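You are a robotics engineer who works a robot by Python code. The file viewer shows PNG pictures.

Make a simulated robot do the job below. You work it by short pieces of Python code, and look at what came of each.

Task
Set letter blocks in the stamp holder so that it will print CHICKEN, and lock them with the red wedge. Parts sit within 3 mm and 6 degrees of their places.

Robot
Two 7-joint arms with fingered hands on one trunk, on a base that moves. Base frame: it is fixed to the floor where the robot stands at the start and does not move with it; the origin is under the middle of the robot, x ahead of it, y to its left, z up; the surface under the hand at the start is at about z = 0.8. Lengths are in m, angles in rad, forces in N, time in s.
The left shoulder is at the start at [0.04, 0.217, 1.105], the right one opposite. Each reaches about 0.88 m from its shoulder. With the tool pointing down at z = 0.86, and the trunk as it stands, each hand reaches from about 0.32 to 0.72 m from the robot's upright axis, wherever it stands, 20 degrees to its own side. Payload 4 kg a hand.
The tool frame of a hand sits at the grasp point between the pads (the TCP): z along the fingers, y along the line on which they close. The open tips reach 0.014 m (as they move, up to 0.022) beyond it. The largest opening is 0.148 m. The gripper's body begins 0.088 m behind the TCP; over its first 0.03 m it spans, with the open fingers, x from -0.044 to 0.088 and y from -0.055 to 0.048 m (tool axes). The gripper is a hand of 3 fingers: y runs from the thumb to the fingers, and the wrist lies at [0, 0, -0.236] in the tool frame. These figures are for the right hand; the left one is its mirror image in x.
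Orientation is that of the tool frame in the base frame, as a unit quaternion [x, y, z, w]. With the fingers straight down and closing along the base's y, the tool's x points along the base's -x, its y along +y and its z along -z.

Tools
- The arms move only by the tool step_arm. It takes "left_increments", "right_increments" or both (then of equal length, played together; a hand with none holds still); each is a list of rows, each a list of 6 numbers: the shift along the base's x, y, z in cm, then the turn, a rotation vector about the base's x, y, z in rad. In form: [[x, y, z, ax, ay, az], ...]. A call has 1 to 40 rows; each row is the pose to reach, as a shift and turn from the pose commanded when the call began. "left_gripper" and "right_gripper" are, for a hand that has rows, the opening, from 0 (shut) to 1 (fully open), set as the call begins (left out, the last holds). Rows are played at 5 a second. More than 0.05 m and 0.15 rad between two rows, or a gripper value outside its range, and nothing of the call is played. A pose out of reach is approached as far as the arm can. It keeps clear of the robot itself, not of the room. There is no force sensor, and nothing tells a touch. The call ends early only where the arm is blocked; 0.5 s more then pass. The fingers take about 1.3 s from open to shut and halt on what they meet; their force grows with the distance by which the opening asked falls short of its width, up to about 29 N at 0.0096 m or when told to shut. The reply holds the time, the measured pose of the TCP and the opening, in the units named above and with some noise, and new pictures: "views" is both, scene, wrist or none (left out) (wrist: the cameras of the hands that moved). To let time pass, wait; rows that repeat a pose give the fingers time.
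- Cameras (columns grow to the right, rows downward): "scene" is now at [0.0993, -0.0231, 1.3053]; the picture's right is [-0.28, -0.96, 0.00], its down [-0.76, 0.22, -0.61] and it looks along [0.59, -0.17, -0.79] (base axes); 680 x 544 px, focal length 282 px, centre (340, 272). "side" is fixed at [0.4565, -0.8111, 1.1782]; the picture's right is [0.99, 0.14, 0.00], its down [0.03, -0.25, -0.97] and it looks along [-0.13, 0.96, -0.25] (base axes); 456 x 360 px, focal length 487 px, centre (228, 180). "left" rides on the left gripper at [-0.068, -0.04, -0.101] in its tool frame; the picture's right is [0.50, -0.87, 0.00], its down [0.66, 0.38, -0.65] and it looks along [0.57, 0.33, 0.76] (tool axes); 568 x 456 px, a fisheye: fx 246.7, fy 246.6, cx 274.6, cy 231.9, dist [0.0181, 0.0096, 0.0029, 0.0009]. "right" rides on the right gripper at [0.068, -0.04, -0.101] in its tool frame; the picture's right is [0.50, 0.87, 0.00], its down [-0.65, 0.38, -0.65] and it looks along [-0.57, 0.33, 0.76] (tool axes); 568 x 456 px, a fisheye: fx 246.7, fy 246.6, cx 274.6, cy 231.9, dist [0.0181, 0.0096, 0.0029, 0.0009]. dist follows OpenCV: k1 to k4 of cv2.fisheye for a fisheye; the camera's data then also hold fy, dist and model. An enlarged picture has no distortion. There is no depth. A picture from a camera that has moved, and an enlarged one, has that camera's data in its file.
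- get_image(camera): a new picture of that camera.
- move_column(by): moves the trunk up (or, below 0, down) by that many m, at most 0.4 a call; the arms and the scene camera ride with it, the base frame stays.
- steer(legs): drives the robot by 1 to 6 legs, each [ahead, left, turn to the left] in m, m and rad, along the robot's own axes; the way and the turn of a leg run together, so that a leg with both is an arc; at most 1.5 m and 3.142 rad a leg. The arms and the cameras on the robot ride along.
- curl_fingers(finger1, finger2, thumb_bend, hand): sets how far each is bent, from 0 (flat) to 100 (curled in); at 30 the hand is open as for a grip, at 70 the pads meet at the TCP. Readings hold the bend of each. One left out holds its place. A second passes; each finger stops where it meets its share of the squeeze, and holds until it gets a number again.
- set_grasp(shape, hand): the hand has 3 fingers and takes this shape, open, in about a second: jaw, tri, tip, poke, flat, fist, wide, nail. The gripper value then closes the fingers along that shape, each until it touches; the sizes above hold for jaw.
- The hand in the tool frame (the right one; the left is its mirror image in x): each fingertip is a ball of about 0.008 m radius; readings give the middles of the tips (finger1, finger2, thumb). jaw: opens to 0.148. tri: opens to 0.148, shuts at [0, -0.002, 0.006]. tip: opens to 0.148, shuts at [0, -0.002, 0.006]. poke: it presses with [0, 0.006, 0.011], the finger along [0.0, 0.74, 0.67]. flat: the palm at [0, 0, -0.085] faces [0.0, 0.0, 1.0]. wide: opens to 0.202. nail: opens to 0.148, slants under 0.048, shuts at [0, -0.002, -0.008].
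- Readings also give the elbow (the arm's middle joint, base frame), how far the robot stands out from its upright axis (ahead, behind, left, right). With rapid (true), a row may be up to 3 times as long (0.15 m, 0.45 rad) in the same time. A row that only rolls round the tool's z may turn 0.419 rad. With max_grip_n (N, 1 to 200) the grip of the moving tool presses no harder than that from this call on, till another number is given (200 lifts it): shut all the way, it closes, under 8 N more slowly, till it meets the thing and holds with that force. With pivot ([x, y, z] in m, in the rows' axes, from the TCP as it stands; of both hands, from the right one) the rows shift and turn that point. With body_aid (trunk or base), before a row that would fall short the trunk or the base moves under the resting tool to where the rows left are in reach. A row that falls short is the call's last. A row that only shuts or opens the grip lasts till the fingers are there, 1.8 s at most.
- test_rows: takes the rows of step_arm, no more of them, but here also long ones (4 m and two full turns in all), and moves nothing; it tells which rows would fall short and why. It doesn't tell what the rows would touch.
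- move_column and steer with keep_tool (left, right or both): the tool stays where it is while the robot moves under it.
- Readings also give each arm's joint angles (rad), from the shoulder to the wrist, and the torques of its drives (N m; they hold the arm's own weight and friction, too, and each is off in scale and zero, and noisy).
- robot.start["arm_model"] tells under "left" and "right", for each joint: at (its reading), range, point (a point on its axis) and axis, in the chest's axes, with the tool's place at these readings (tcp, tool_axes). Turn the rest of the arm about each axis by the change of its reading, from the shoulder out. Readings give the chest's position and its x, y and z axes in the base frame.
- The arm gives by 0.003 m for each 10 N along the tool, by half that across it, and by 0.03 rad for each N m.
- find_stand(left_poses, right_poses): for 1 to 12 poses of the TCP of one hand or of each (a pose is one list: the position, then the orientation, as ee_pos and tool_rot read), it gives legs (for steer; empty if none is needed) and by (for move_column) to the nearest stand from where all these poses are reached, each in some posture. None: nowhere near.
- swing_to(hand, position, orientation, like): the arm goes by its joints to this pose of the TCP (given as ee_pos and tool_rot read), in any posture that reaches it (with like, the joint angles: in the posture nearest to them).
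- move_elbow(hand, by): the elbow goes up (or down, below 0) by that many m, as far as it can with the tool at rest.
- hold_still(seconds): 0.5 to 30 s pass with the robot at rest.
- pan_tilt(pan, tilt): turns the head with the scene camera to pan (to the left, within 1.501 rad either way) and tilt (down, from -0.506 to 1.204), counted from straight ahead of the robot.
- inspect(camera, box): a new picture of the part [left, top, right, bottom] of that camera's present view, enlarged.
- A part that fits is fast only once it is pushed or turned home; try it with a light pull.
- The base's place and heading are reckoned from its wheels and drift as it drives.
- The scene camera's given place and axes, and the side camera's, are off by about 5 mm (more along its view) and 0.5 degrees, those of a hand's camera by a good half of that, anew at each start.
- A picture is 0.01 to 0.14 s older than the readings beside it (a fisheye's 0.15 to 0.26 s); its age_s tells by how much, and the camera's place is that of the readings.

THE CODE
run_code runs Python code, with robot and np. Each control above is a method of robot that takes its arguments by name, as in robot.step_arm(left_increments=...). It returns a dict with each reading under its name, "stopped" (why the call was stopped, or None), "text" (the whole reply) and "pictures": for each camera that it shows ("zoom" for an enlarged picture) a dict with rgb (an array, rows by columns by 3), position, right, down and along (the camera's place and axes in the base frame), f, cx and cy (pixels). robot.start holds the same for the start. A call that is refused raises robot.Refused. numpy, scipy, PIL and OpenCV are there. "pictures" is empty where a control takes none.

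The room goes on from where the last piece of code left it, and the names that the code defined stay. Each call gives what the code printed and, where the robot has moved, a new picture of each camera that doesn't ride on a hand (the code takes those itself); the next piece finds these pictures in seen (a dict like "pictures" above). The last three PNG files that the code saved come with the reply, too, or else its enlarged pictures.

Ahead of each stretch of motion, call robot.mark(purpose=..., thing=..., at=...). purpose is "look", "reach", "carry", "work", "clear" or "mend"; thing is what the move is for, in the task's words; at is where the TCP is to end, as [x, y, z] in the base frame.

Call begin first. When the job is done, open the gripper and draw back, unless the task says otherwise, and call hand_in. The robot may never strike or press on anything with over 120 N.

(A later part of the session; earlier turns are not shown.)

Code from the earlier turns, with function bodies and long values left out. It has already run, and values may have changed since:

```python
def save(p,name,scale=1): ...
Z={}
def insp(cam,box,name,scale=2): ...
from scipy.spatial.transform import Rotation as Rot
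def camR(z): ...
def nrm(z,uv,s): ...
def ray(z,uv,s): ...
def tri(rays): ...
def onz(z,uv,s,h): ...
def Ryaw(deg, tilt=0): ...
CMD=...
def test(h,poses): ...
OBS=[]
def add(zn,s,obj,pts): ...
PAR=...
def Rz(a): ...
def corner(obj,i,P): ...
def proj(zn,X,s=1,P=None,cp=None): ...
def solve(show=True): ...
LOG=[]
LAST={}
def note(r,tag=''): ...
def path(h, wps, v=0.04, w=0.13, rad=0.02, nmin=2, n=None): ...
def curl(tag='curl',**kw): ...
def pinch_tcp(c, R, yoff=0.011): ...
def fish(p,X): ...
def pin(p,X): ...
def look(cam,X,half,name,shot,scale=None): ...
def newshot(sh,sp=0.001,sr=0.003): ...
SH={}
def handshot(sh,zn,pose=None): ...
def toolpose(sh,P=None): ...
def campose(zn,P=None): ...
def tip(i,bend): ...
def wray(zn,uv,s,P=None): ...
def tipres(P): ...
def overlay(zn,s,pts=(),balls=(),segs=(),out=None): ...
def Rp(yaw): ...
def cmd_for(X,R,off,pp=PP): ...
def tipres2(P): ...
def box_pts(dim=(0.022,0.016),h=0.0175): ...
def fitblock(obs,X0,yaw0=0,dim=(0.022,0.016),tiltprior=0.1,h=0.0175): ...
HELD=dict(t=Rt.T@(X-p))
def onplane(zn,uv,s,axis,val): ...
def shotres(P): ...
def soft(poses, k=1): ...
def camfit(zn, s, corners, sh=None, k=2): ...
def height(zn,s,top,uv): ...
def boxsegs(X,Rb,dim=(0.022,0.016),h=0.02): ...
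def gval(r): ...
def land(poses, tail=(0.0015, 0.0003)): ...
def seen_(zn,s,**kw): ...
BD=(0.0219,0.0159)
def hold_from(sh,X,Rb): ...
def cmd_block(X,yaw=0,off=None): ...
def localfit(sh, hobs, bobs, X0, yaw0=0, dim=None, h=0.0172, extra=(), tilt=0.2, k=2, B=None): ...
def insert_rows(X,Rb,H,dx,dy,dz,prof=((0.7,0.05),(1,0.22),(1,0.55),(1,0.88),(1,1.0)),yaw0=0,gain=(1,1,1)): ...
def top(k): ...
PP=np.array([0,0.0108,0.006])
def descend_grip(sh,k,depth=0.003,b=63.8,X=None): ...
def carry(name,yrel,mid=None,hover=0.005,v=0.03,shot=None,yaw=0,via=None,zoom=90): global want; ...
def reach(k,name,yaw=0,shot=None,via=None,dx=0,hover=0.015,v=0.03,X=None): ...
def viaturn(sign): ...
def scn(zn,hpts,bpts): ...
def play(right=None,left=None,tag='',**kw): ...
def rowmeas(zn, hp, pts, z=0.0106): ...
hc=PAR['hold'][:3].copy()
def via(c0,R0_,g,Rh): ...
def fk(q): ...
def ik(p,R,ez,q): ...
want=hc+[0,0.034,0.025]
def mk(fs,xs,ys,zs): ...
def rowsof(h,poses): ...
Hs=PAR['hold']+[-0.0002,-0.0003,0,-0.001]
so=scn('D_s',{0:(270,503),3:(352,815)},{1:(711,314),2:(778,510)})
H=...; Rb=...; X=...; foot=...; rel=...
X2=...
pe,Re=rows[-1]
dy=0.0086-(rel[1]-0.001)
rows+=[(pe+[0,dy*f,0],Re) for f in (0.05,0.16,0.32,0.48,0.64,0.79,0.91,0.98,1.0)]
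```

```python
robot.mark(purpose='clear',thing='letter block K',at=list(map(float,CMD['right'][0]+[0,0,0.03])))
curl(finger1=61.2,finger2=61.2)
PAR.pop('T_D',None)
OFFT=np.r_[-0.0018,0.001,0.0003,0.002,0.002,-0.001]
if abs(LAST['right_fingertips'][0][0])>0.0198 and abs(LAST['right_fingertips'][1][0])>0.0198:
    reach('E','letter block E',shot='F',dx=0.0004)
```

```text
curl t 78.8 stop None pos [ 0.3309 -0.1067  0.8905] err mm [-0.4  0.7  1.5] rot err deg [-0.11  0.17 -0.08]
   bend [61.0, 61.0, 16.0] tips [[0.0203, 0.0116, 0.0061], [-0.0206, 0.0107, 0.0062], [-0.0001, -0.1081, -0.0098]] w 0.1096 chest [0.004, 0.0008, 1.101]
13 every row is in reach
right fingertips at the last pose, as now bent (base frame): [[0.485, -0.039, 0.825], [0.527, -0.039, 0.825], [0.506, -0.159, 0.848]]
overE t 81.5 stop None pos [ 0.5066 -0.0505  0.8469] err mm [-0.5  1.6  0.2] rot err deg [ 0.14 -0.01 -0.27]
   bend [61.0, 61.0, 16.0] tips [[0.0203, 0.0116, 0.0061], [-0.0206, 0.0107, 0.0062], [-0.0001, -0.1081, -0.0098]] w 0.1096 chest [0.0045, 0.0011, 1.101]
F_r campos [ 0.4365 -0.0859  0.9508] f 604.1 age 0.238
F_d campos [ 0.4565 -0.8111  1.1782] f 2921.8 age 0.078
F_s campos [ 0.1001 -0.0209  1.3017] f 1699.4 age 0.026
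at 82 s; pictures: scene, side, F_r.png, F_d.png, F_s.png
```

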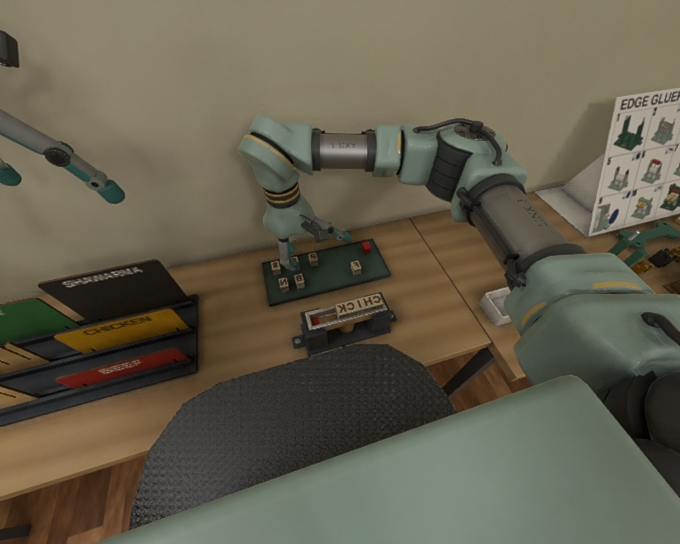

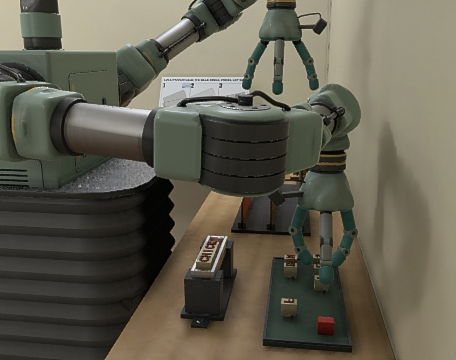

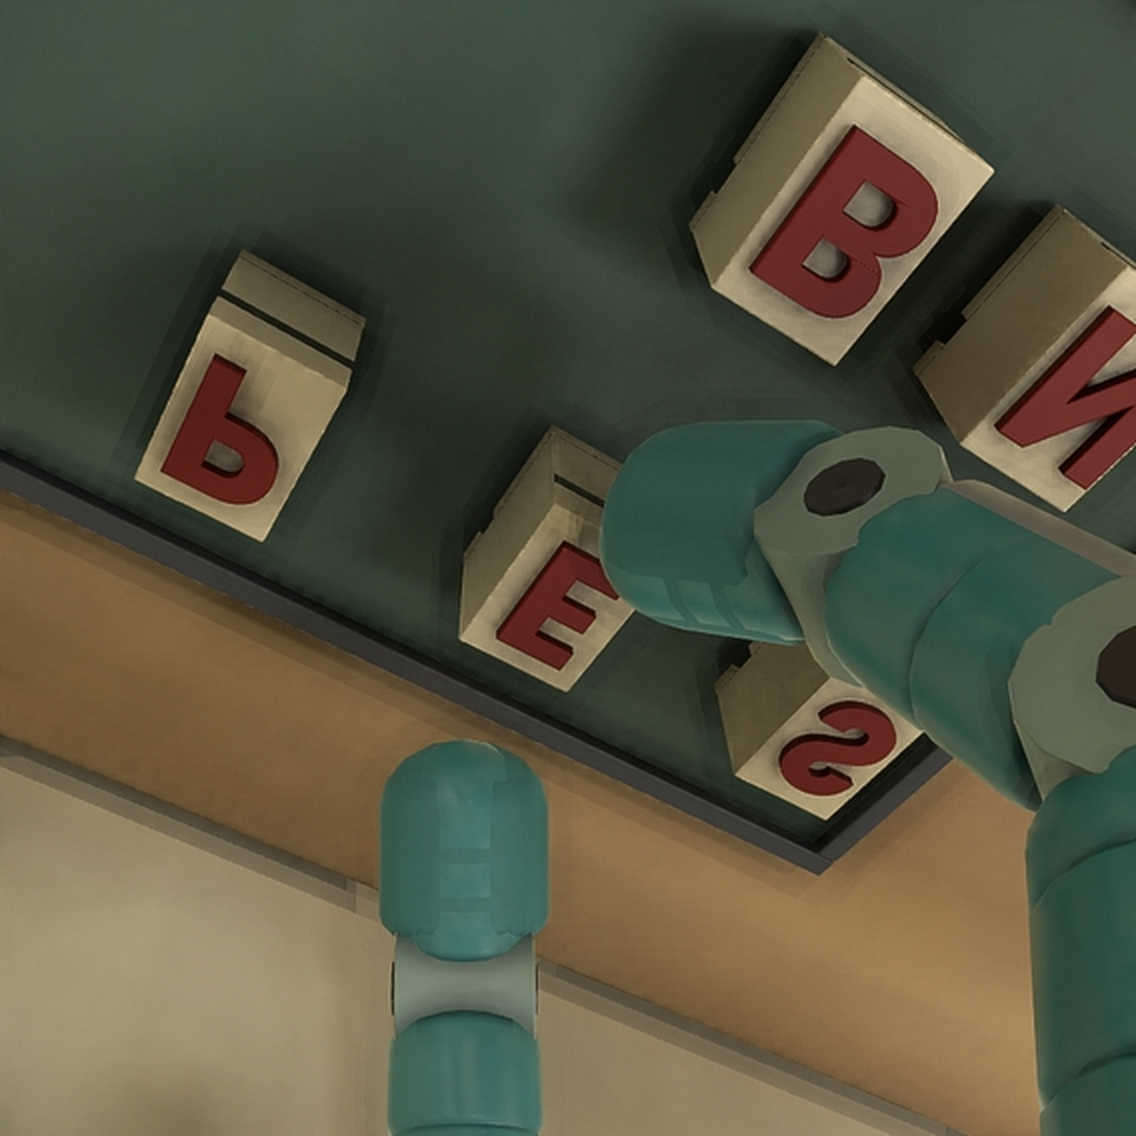

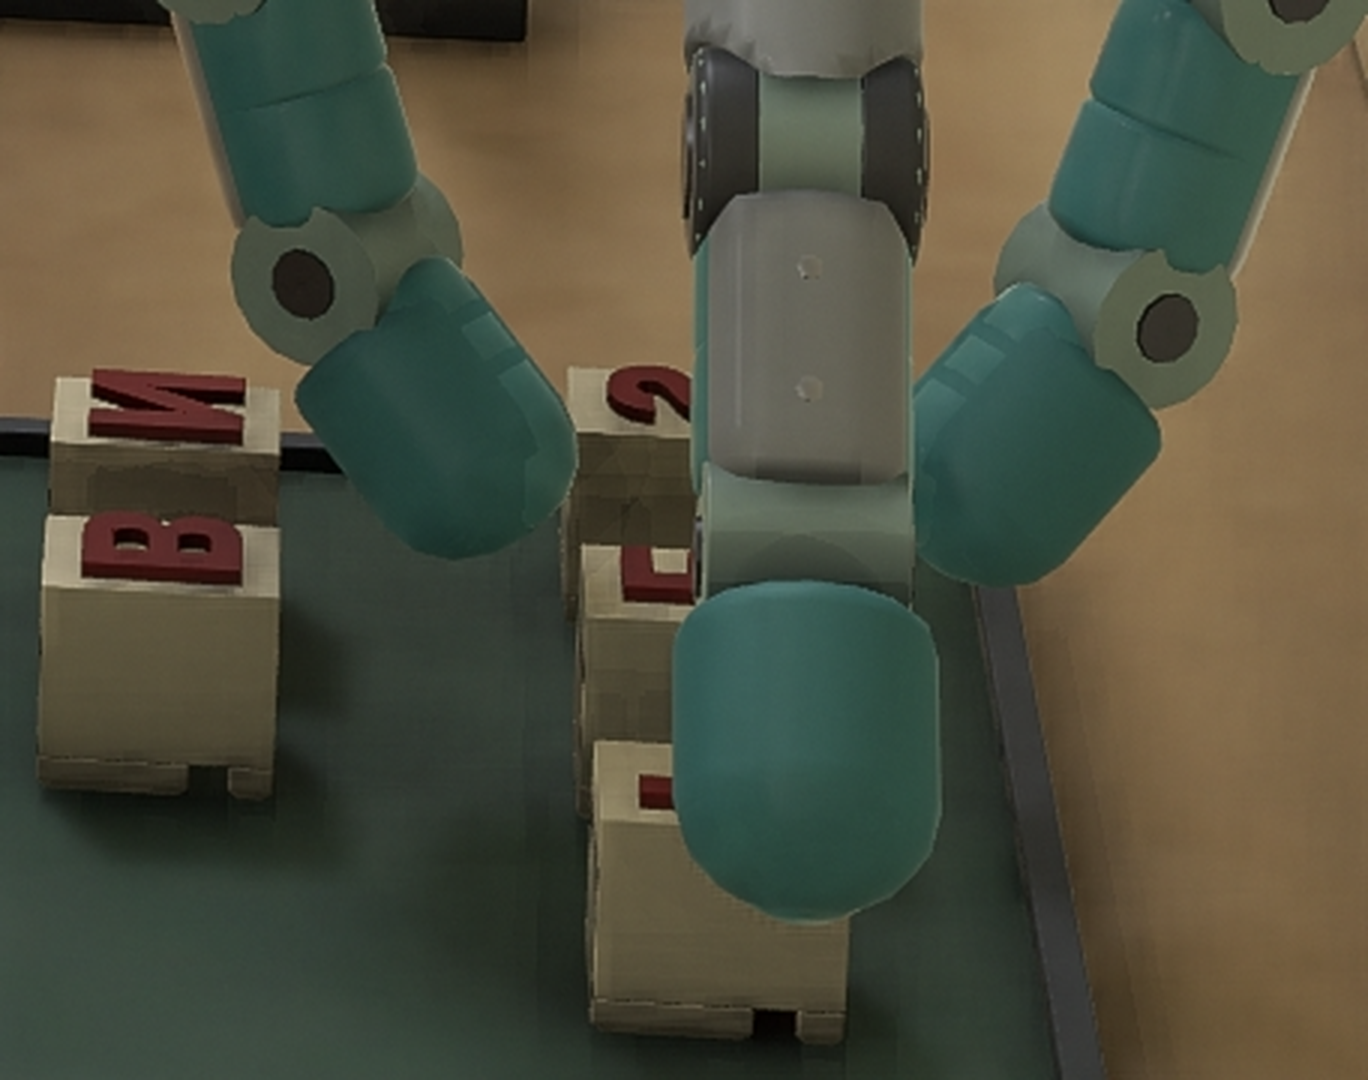

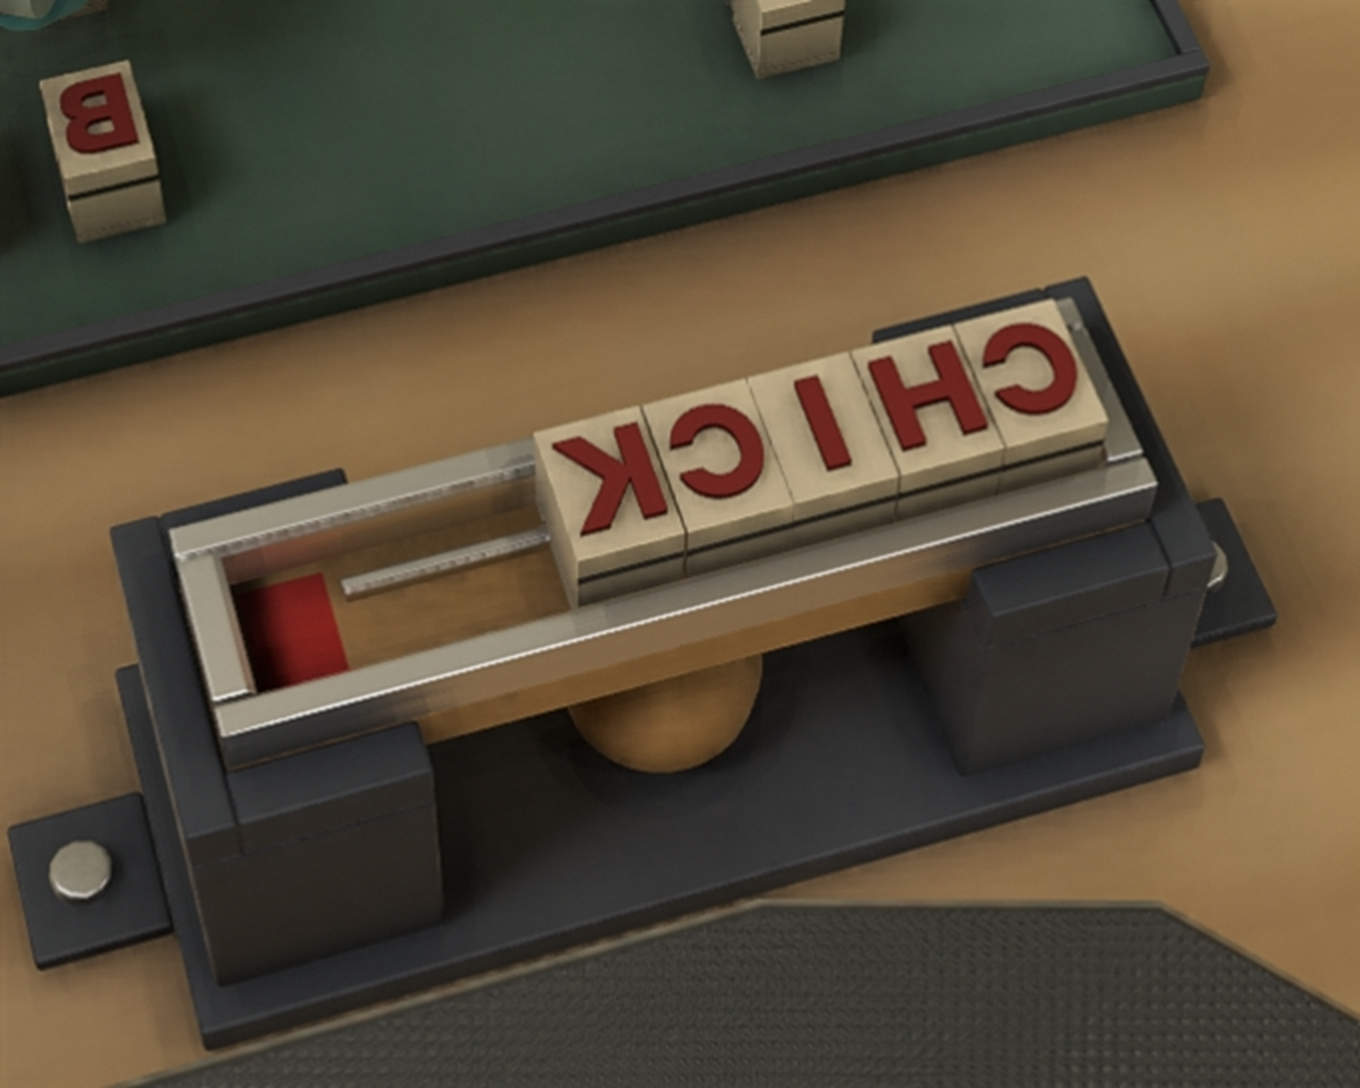

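View /tmp/F_r.png

```text
The path /tmp/F_r.png does not exist. Please provide a valid path.
```

```python
import os
print(os.getcwd())
seen_('F_r',2,P={0:(262,543),1:(134,478),2:(209,312),3:(352,372)},B={0:(835,366),1:(713,288),2:(863,75),3:(995,169)},E={0:(566,691),1:(458,637),2:(555,505)},S={0:(828,820),1:(734,774)},N={0:(1065,512),1:(962,444)})
solve(['E','N','T_F','B','W','Wd'])
p,Rt=toolpose('F'); print(p, p+Rt@PP, top('E'), PP)
save(Z['F_r'],'F_r.png',2)
```

```text
/workdir/runs/start0
rms px 1.47 worst [('F_r', 'P', 3, array([-5., 16.])), ('i_r', 'B', 2, array([ 4., -9.])), ('a_r', 'E', 2, array([6., 2.])), ('r1', 'I', 2, array([4., 5.]))]
Wd [0.0211 0.0144 0.8272] +- [0.0002 0.0003 0.0006]
E [ 0.5047 -0.0405  0.0008] +- [0.0003 0.0003 0.0052]
N [ 0.4547 -0.0075 -0.0022] +- [0.0003 0.0004 0.0062]
B [ 0.4547 -0.0404  0.0031] +- [0.0003 0.0003 0.004 ]
W [ 0.5046 -0.2085 -0.005 ] +- [0.0003 0.0003 0.0083]
T_F [-0.0006  0.0003  0.002   0.0014  0.0005 -0.0038] +- [0.0003 0.0003 0.0003 0.0013 0.0013 0.0011]
[ 0.5065 -0.0518  0.8487] [ 0.5065 -0.0413  0.8421] [ 0.5047 -0.0405  0.8282] [0.     0.0108 0.006 ]
at 82 s; pictures: F_r.png
```

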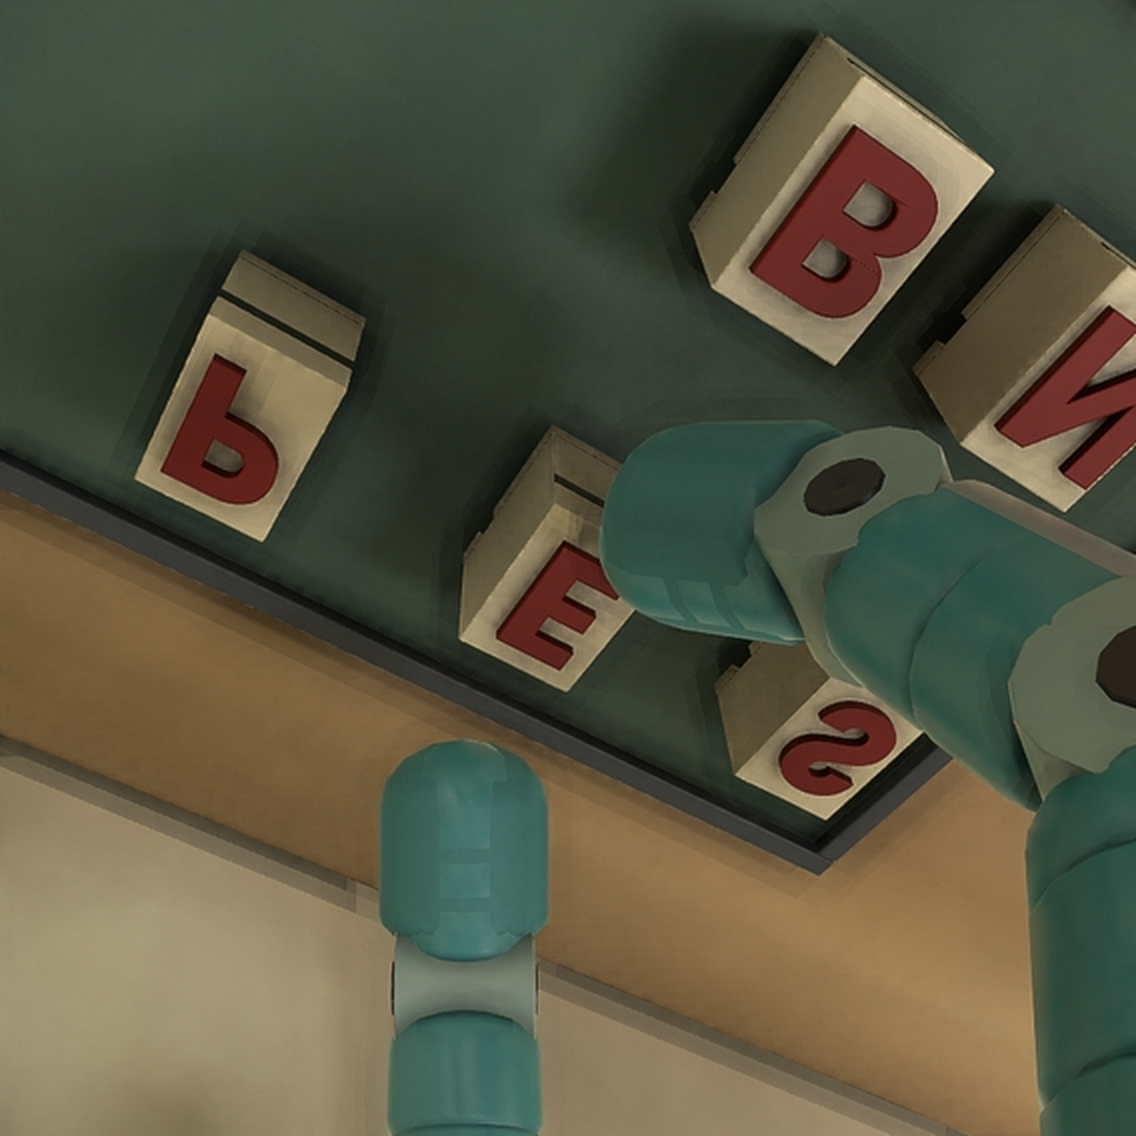

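```python
for j,o in enumerate(OBS):
    if o[0]=='F_r' and o[2]=='P' and o[3]==3: OBS[j]=(o[0],o[1],o[2],o[3],np.array([346.,388.]))
solve(['E','T_F'])
look('right',top('E'),100,'F2_r','F2')
print(LAST['right_ee_pos'], SH['F']['meas'])
```

```text
rms px 1.31 worst [('i_r', 'B', 2, array([ 5., -9.])), ('a_r', 'E', 2, array([6., 2.])), ('r1', 'I', 2, array([4., 5.])), ('r1', 'H', 2, array([-1.,  6.]))]
E [ 0.5047 -0.0405  0.0007] +- [0.0003 0.0003 0.0052]
T_F [-0.0006  0.0004  0.0019  0.0015  0.0004 -0.0041] +- [0.0003 0.0003 0.0003 0.0013 0.0013 0.0011]
F2_r campos [ 0.4365 -0.0859  0.9508] f 603.1 age 0.238
[0.5066, -0.0505, 0.8469] [array([-0.0005,  0.0016,  0.0002,  0.0024, -0.0001, -0.0047]), array([-0.0023,  0.0003,  0.0012,  0.0008, -0.0002, -0.0034])]
at 82 s; pictures: F2_r.png
```

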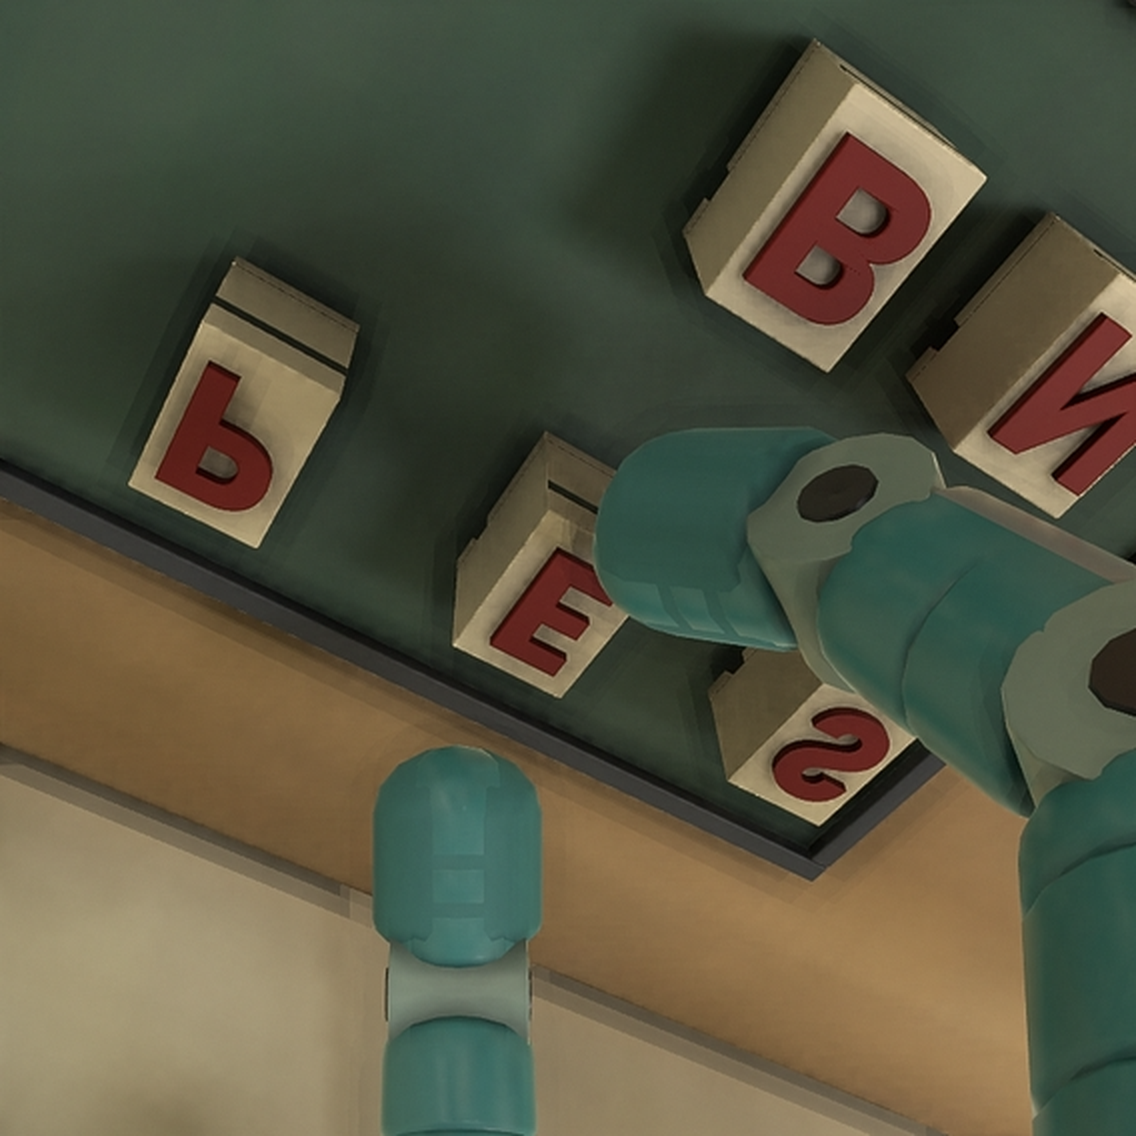

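```python
descend_grip('F','E',depth=0.0033,b=63.9,X=top('E')+[0.0005,0,0])
look('right',top('E'),100,'G_r','G'); look('side',top('E'),30,'G_d','G')
print(LAST['text'] if 'text' in LAST else LAST)
```

```text
move [ -1.2543   0.7719 -17.1313]
atE t 82.8 stop None pos [ 0.5041 -0.0508  0.8295] err mm [-1.7  0.5 -0.1] rot err deg [ 0.14 -0.01 -0.27]
   bend [61.0, 61.0, 16.0] tips [[0.0203, 0.0116, 0.0061], [-0.0206, 0.0107, 0.0062], [-0.0001, -0.1081, -0.0098]] w 0.1096 chest [0.0046, 0.0011, 1.101]
curl t 83.6 stop None pos [ 0.5041 -0.0508  0.8294] err mm [-1.7  0.5 -0.2] rot err deg [ 0.25 -0.01 -0.27]
   bend [63.0, 63.0, 16.0] tips [[0.0189, 0.012, 0.006], [-0.0193, 0.0109, 0.0058], [-0.0001, -0.1081, -0.0098]] w 0.1079 chest [0.0045, 0.0012, 1.101]
G_r campos [ 0.4357 -0.0854  0.9339] f 613.0 age 0.239
G_d campos [ 0.4565 -0.8111  1.1782] f 2921.8 age 0.046
time_s: 83.6
left_ee_pos: [0.4204, 0.2296, 1.1117]
left_tool_rot: [0.0, 1.0, 0.0, -0.001]
left_grip_width: 0.148
left_shape: jaw
left_bend: [30.0, 30.0, 30.0]
left_fingertips: [[-0.0712, 0.0407, 0.0065], [0.0706, 0.0407, 0.0055], [0.0001, -0.0823, 0.0057]]
left_joint angles: [2.295, 0.771, -1.773, 1.815, -1.763, 2.176, -1.292]
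left_joint torques: [14.44, -6.07, 4.29, -3.85, 0.06, -0.22, 0.1]
left_elbow: [0.2575, 0.4506, 1.2844]
right_ee_pos: [0.5041, -0.0508, 0.8294]
right_tool_rot: [0.002, 1.0, -0.024, 0.0]
right_grip_width: 0.1079
right_shape: fingers
right_bend: [63.0, 63.0, 16.0]
right_fingertips: [[0.0189, 0.012, 0.006], [-0.0193, 0.0109, 0.0058], [-0.0001, -0.1081, -0.0098]]
right_joint angles: [1.475, 0.309, -1.532, 1.609, -2.34, 1.995, 2.213]
right_joint torques: [17.91, 0.43, 6.78, 0.6, -0.04, 0.1, 0.06]
right_elbow: [0.394, -0.3003, 1.065]
trunk travel left (down, up): [-0.275, 0.231]
robot x, y, heading: [-0.0007, -0.0011, 0.003]
stands out: [0.564, 0.276, 0.523, 0.359]
chest position: [0.0045, 0.0012, 1.101]
chest axes: [[1.0, 0.0, -0.0046], [0.0, 1.0, -0.0009], [0.0046, 0.0009, 1.0]]
head pan, tilt: [-0.288, 0.906]
at 84 s; pictures: scene, side, G_r.png, G_d.png
```

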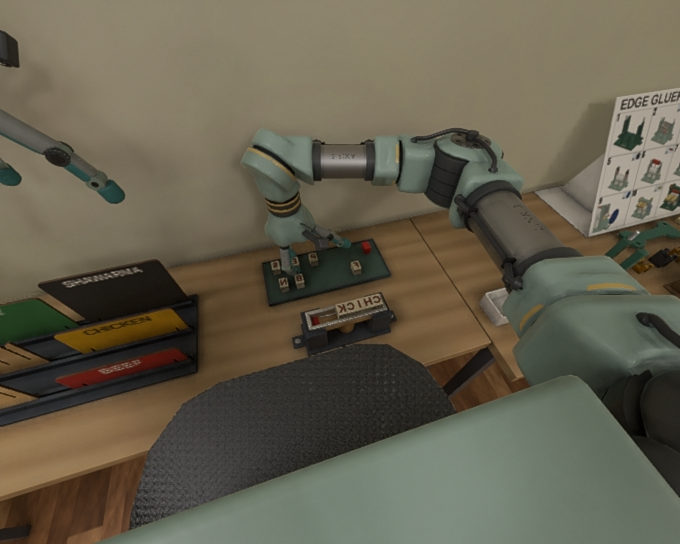

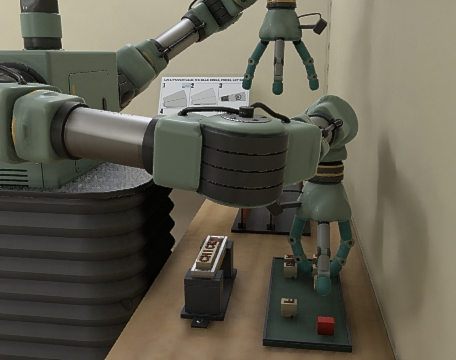

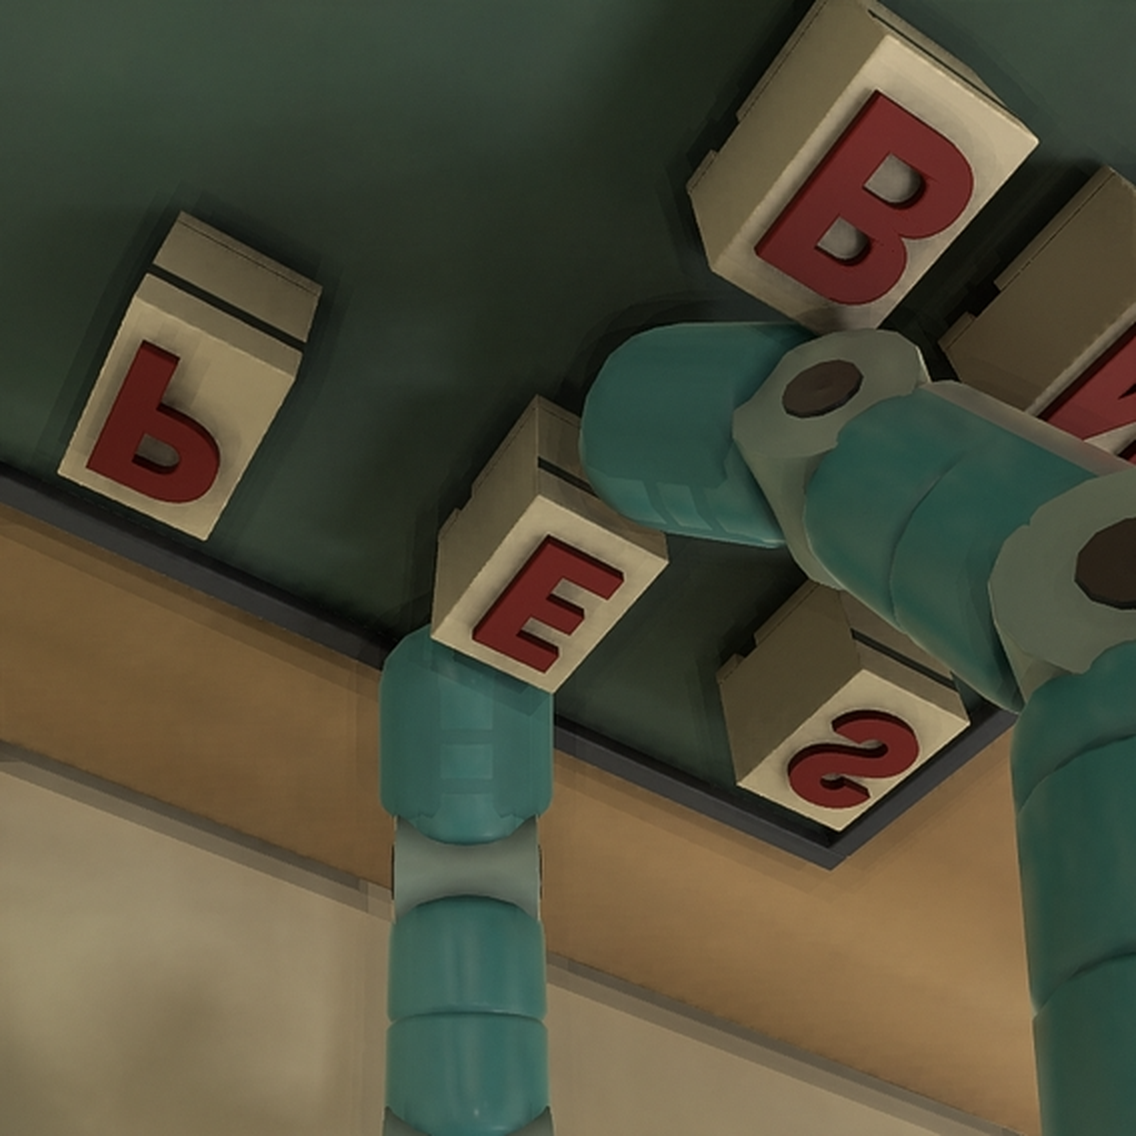

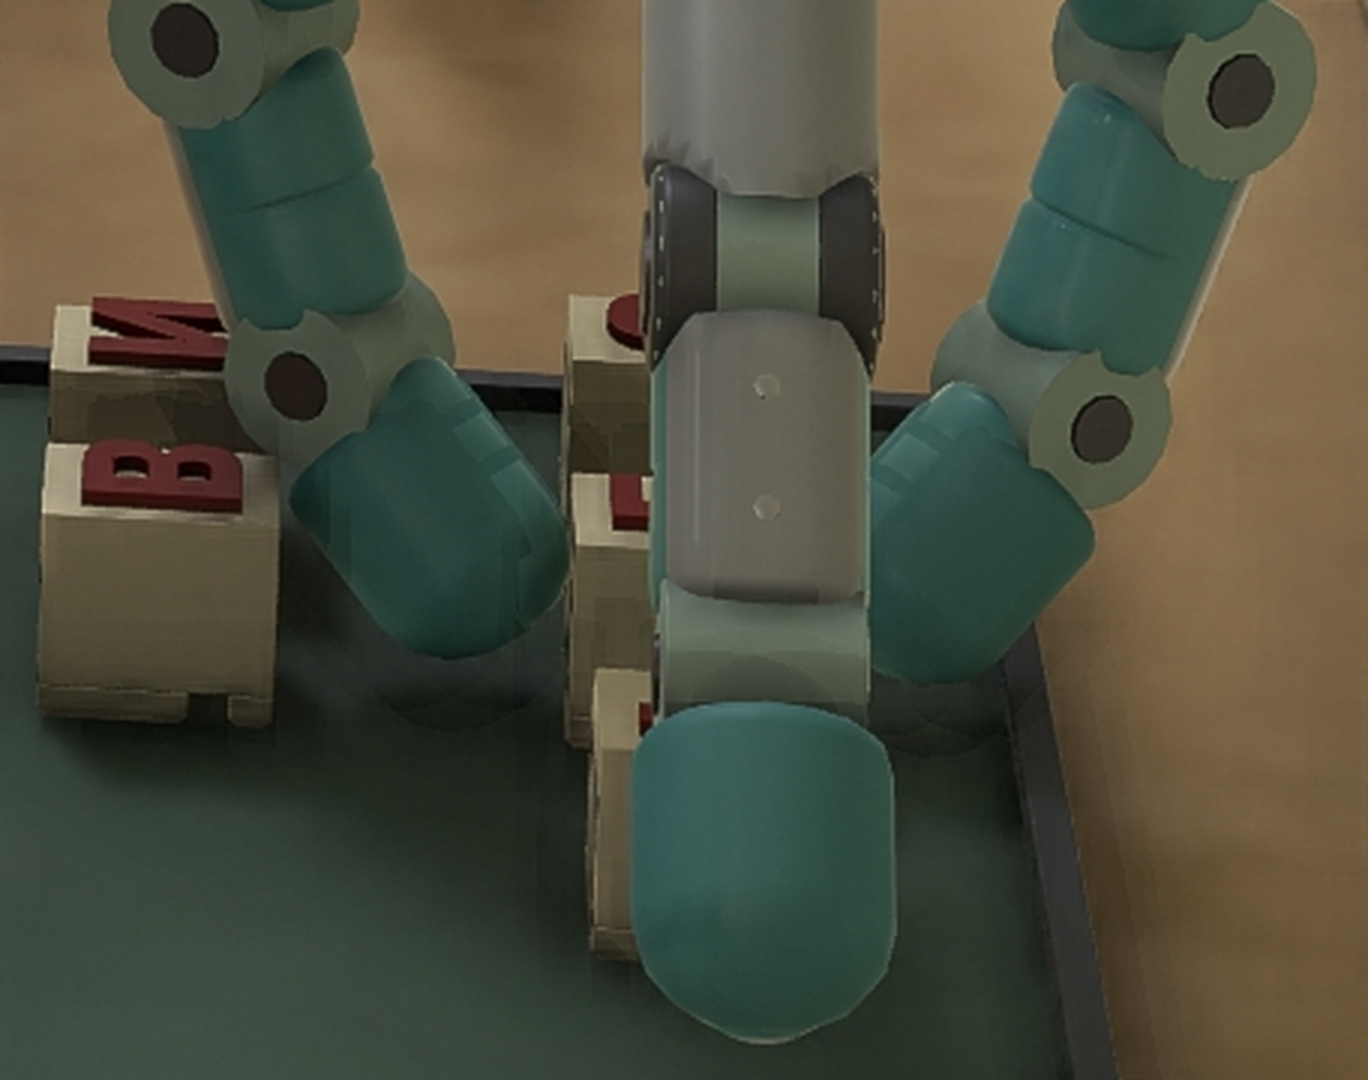

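```python
camfit('G_r',2,{('P',0):(206,541),('P',1):(58,472),('P',2):(134,294),('P',3):(297,378),('B',1):(712,270),('B',2):(891,36),('B',3):(1038,141),('S',0):(839,830),('S',1):(738,783),('S',2):(866,670),('S',3):(969,724)},k=1)
X,Rb=fitblock([('G_r',2,{0:(553,693),1:(431,636),2:(540,497),3:(668,563),6:(537,396)})],top('E'),dim=BD,h=0.0172)
hold_from('G',X,Rb); print(HELD['t']*1000, top('E'))
print([ (k) for k in LOG[-30:]] if False else '')
```

```text
shot G [-0.0018  0.0011 -0.0001  0.0027  0.0001 -0.0033] res [ 0. -0.  0.  0.  2.  1. -0.  0. -1.  0. -2. -2.  3.  1.  1.  1. -1.  1. -4. -2.  2. -1.]
block top [ 0.503  -0.0412  0.8295] rot deg [-1.7  2.5 -0.2] sd mm/deg [0.47 0.33 0.76] [0.9 0.8 0.6] res [ 0. -2. -2. -0. -2. -0.  4. -0. -0.  3.]
[ 1.0043  8.9942 -0.446 ] [ 0.5047 -0.0405  0.8282]
at 84 s; pictures: none, as the robot has not moved
```

```python
cp=np.array(campose('G_r')[0]); ray=X-cp; X=cp+ray*(0.8286-cp[2])/ray[2]; print(X)
hold_from('G',X,Rot.from_rotvec(Rb.as_rotvec()*0.4)); print(HELD['t']*1000)
carry('letter block E',0.0275,shot='H')
```

```text
[ 0.5036 -0.0408  0.8286]
[0.3902 9.4466 0.4445]
13 every row is in reach
right fingertips at the last pose, as now bent (base frame): [[0.312, -0.074, 0.876], [0.35, -0.074, 0.877], [0.33, -0.193, 0.897]]
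hover t 86.4 stop None pos [ 0.3297 -0.0841  0.8971] err mm [-2.2  1.8  0.5] rot err deg [-0.17  0.02 -0.04]
   bend [63.0, 63.0, 16.0] tips [[0.0189, 0.012, 0.006], [-0.0193, 0.0109, 0.0058], [-0.0001, -0.1081, -0.0098]] w 0.1079 chest [0.004, 0.0009, 1.101]
H_r campos [ 0.2592 -0.1197  0.9985] f 694.9 age 0.224
H_d campos [ 0.4565 -0.8111  1.1782] f 2921.8 age 0.064
H_s campos [ 0.0996 -0.0211  1.3017] f 2560.5 age 0.045
at 86 s; pictures: scene, side, H_r.png, H_d.png, H_s.png
```

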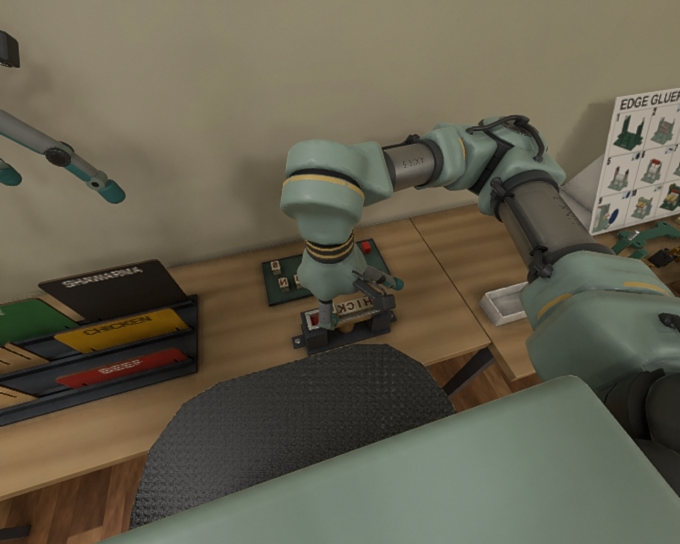

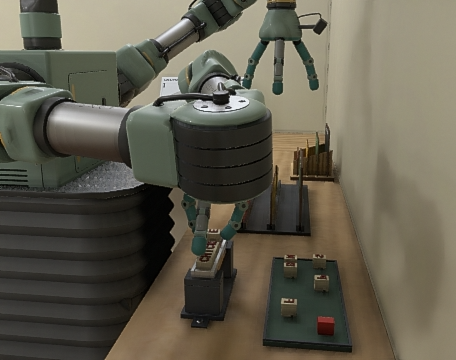

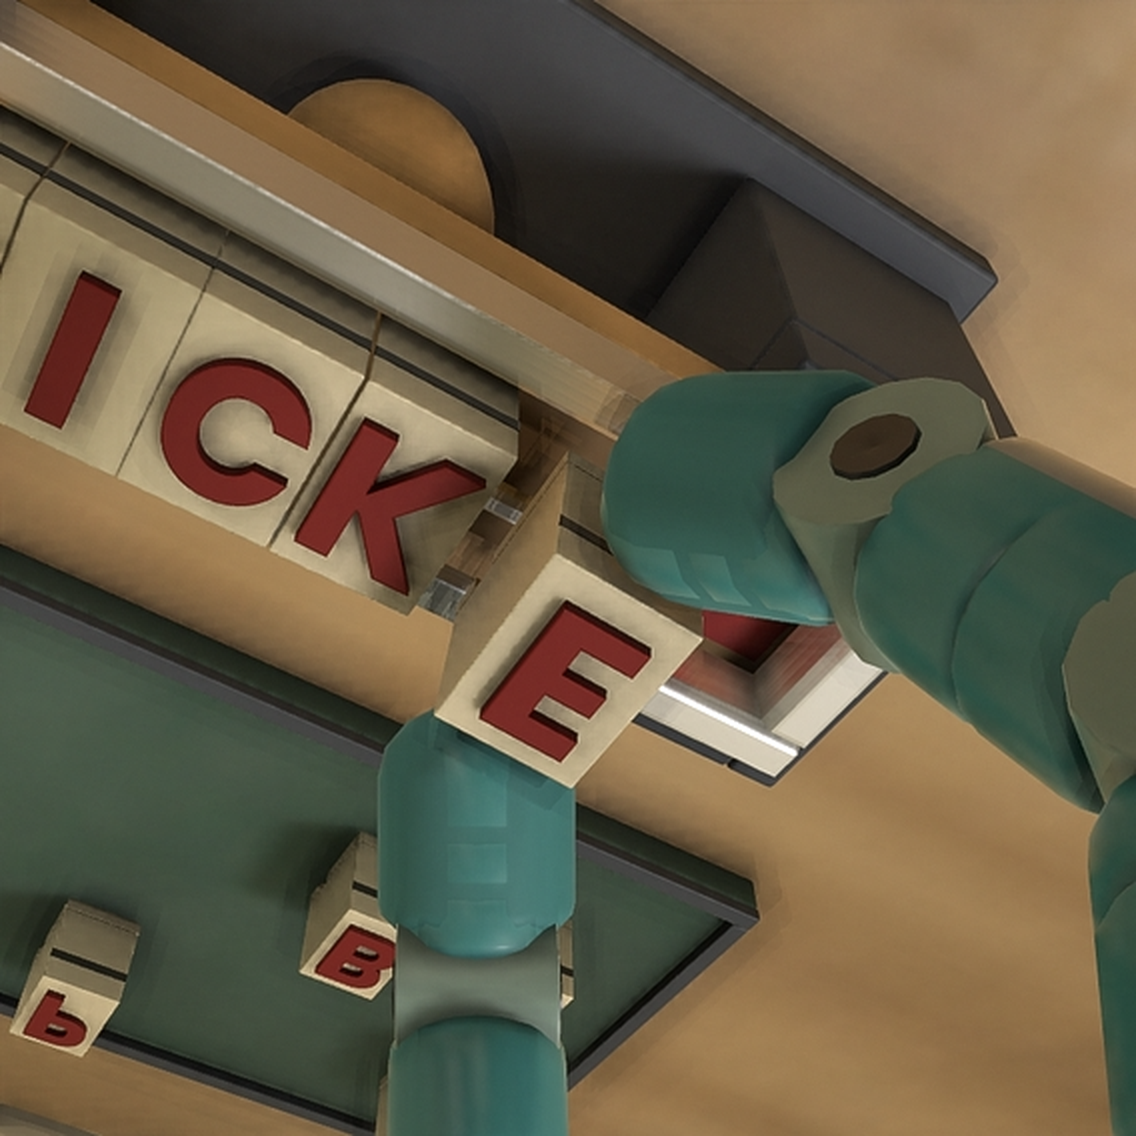

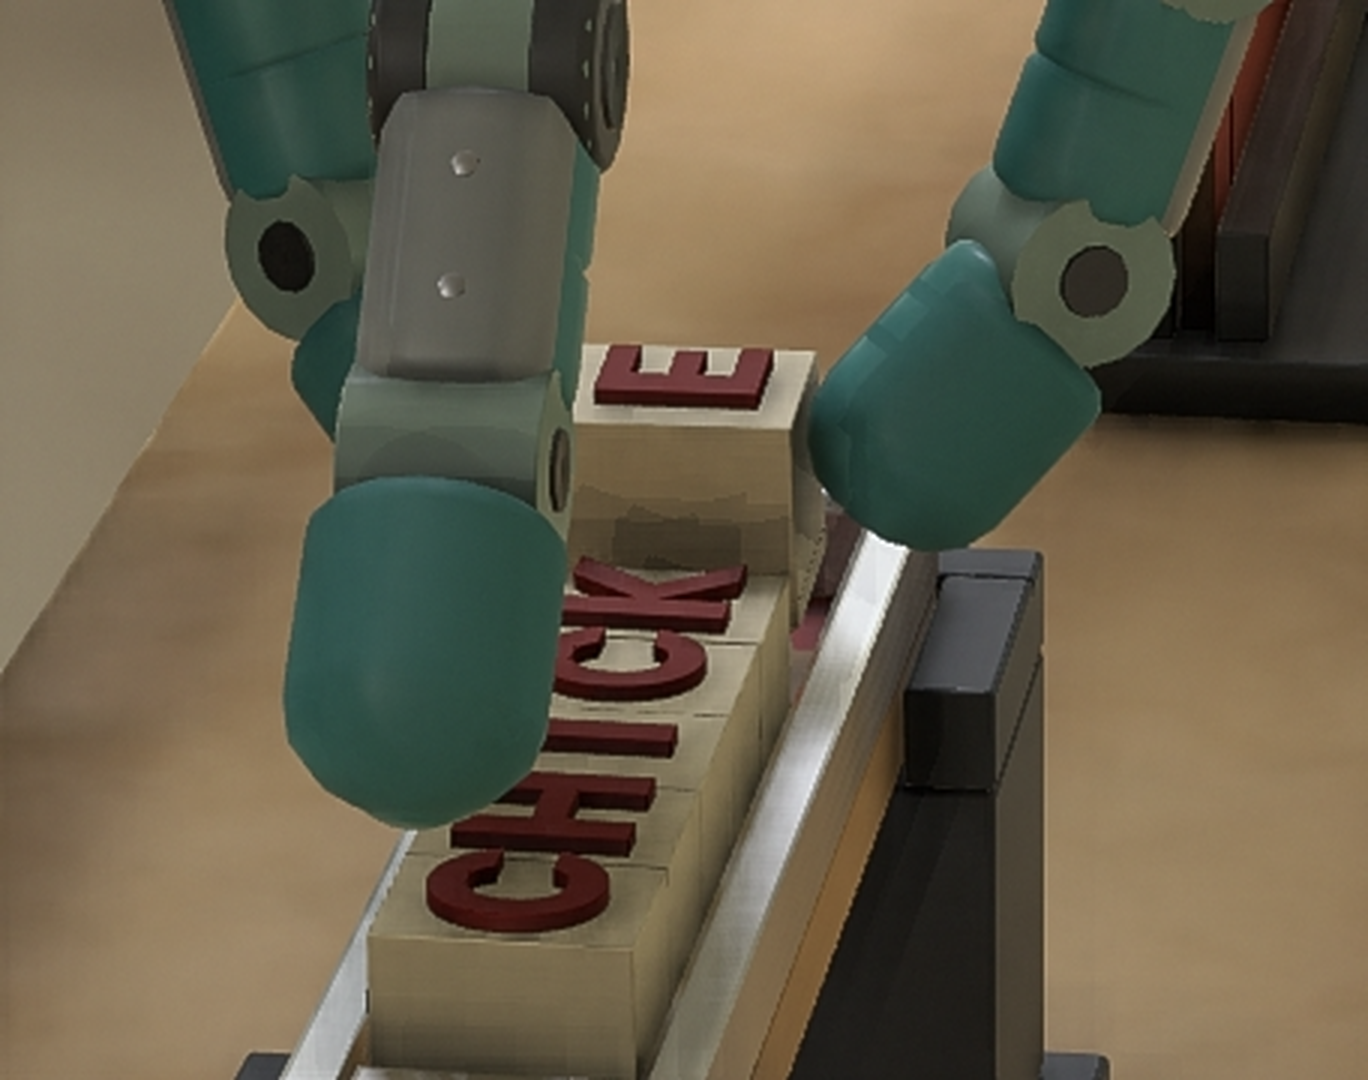

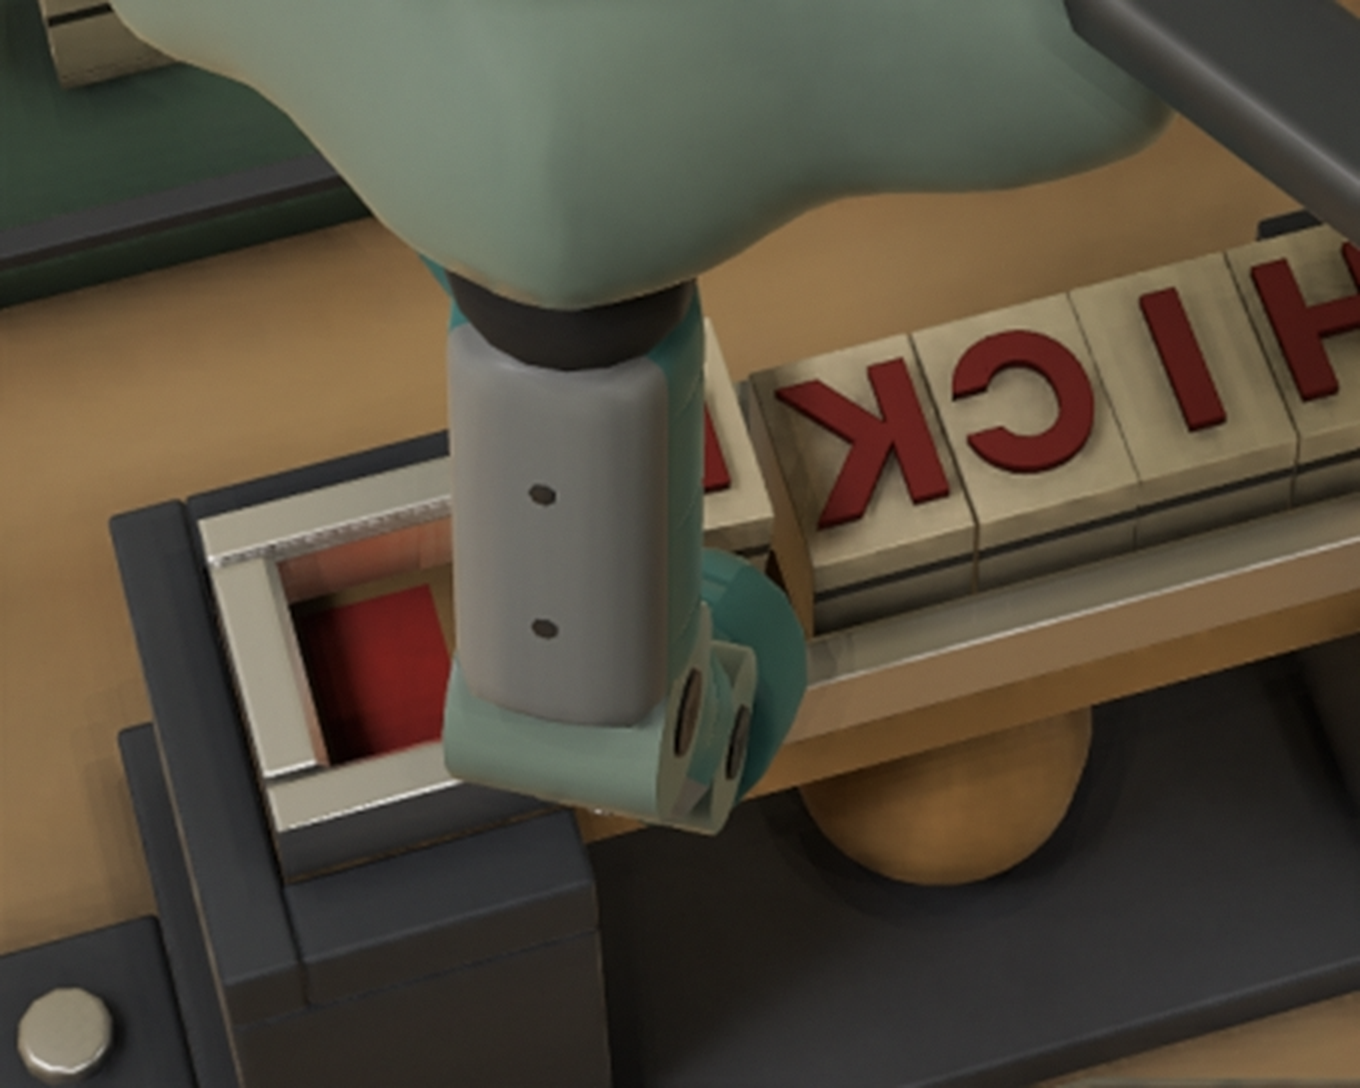

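```python
print(H)
sc=scn('H_s',{0:(199,521),3:(277,833)},{1:(708,320),2:(773,517)})
X,Rb,H,rel,foot=localfit('H',[('H_r',2,{0:(777,777)})],[('H_r',2,{0:(571,788),1:(436,714),2:(559,554),3:(703,636),6:(568,452)}),('H_d',3,{0:(817,352),1:(792,430)}),sc],want,extra=[('H_r',2,'P',{0:(83,1056),1:(10,1030)}),('H_r',2,'B',{0:(371,999),1:(301,971)})])
for n,uv in dict(KFL=(408,611),KFR=(272,548),KNR=(367,380),KNL=(518,456),CFR=(118,476),CNR=(211,272)).items():
    print(n,(Rz(-H[3])@(onplane('H_r',uv,2,2,H[2]+0.0107)-H[:3])*1000).round(1))
for n,uv in dict(KFL=(786,578),KFR=(757,645),C1FR=(635,947),C1NR=(370,931)).items():
    print(n,(Rz(-H[3])@(onplane('H_d',uv,3,2,H[2]+0.0107)-H[:3])*1000).round(1))
```

```text
[ 0.3295 -0.1032  0.8713 -0.0002]
scene shift [-1.6996  1.628 ]
T [-0.0024  0.0019  0.0009 -0.0019 -0.0014 -0.0034] holder shift mm [-0.22 -0.22] yaw 0.05 res [ 0.  1. -0. -0. -1.  0.  1.  0. -2.  1.  2. -4. -1. -2. -2. -1.  2.  1. -0.  6.  2.  1. -1. -2.  0. -0.  0. -0.]
top rel [ 0.   28.44 24.18] foot rel [-0.01 30.05  4.25] rot deg [ 4.6  0.  -0.3]
in tool [0.23 9.37 1.82]
KFL [10.6 16.2 10.7]
KFR [10.8  1.  10.7]
KNR [-10.6   0.7  10.7]
KNL [-10.9  16.5  10.7]
CFR [ 10.9 -15.3  10.7]
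CNR [-12.8 -15.5  10.7]
KFL [10.9 16.8 10.7]
KFR [10.8  1.1 10.7]
C1FR [ 11.  -62.6  10.7]
C1NR [-10.8 -62.3  10.7]
at 86 s; pictures: none, as the robot has not moved
```

```python
def tray_(zn,uv,s=2):
    z=Z[zn]; d=np.array(z['along'])+(uv[0]/s-z['cx'])/z['f']*np.array(z['right'])+(uv[1]/s-z['cy'])/z['f']*np.array(z['down'])
    return d/np.linalg.norm(d)
for zn,sh,pts in (('G_r','G',{0:(553,693),1:(431,636),2:(540,497),3:(668,563),6:(537,396)}),('H_r','H',{0:(571,788),1:(436,714),2:(559,554),3:(703,636),6:(568,452)})):
    p,Rt=toolpose(sh)
    for i,uv in pts.items():
        o,d=wray(zn,uv,2); o=Rt.T@(o-p); d=Rt.T@d; q=o+d*(0.001-o[2])/d[2]; print(zn,i,(q*1000).round(1))
look('right',want-[0,0,0.004],40,'H2_r','H')
```

```text
G_r 0 [-11.2  17.8   1. ]
G_r 1 [-10.5   1.6   1. ]
G_r 2 [11.  2.  1.]
G_r 3 [10.5 17.8  1. ]
G_r 6 [20.5 -4.4  1. ]
H_r 0 [-11.2  17.3   1. ]
H_r 1 [-9.3  0.9  1. ]
H_r 2 [12.1  1.1  1. ]
H_r 3 [11.  17.2  1. ]
H_r 6 [21.  -3.7  1. ]
H2_r campos [ 0.2592 -0.1197  0.9985] f 1706.7 age 0.224
at 86 s; pictures: H2_r.png
```

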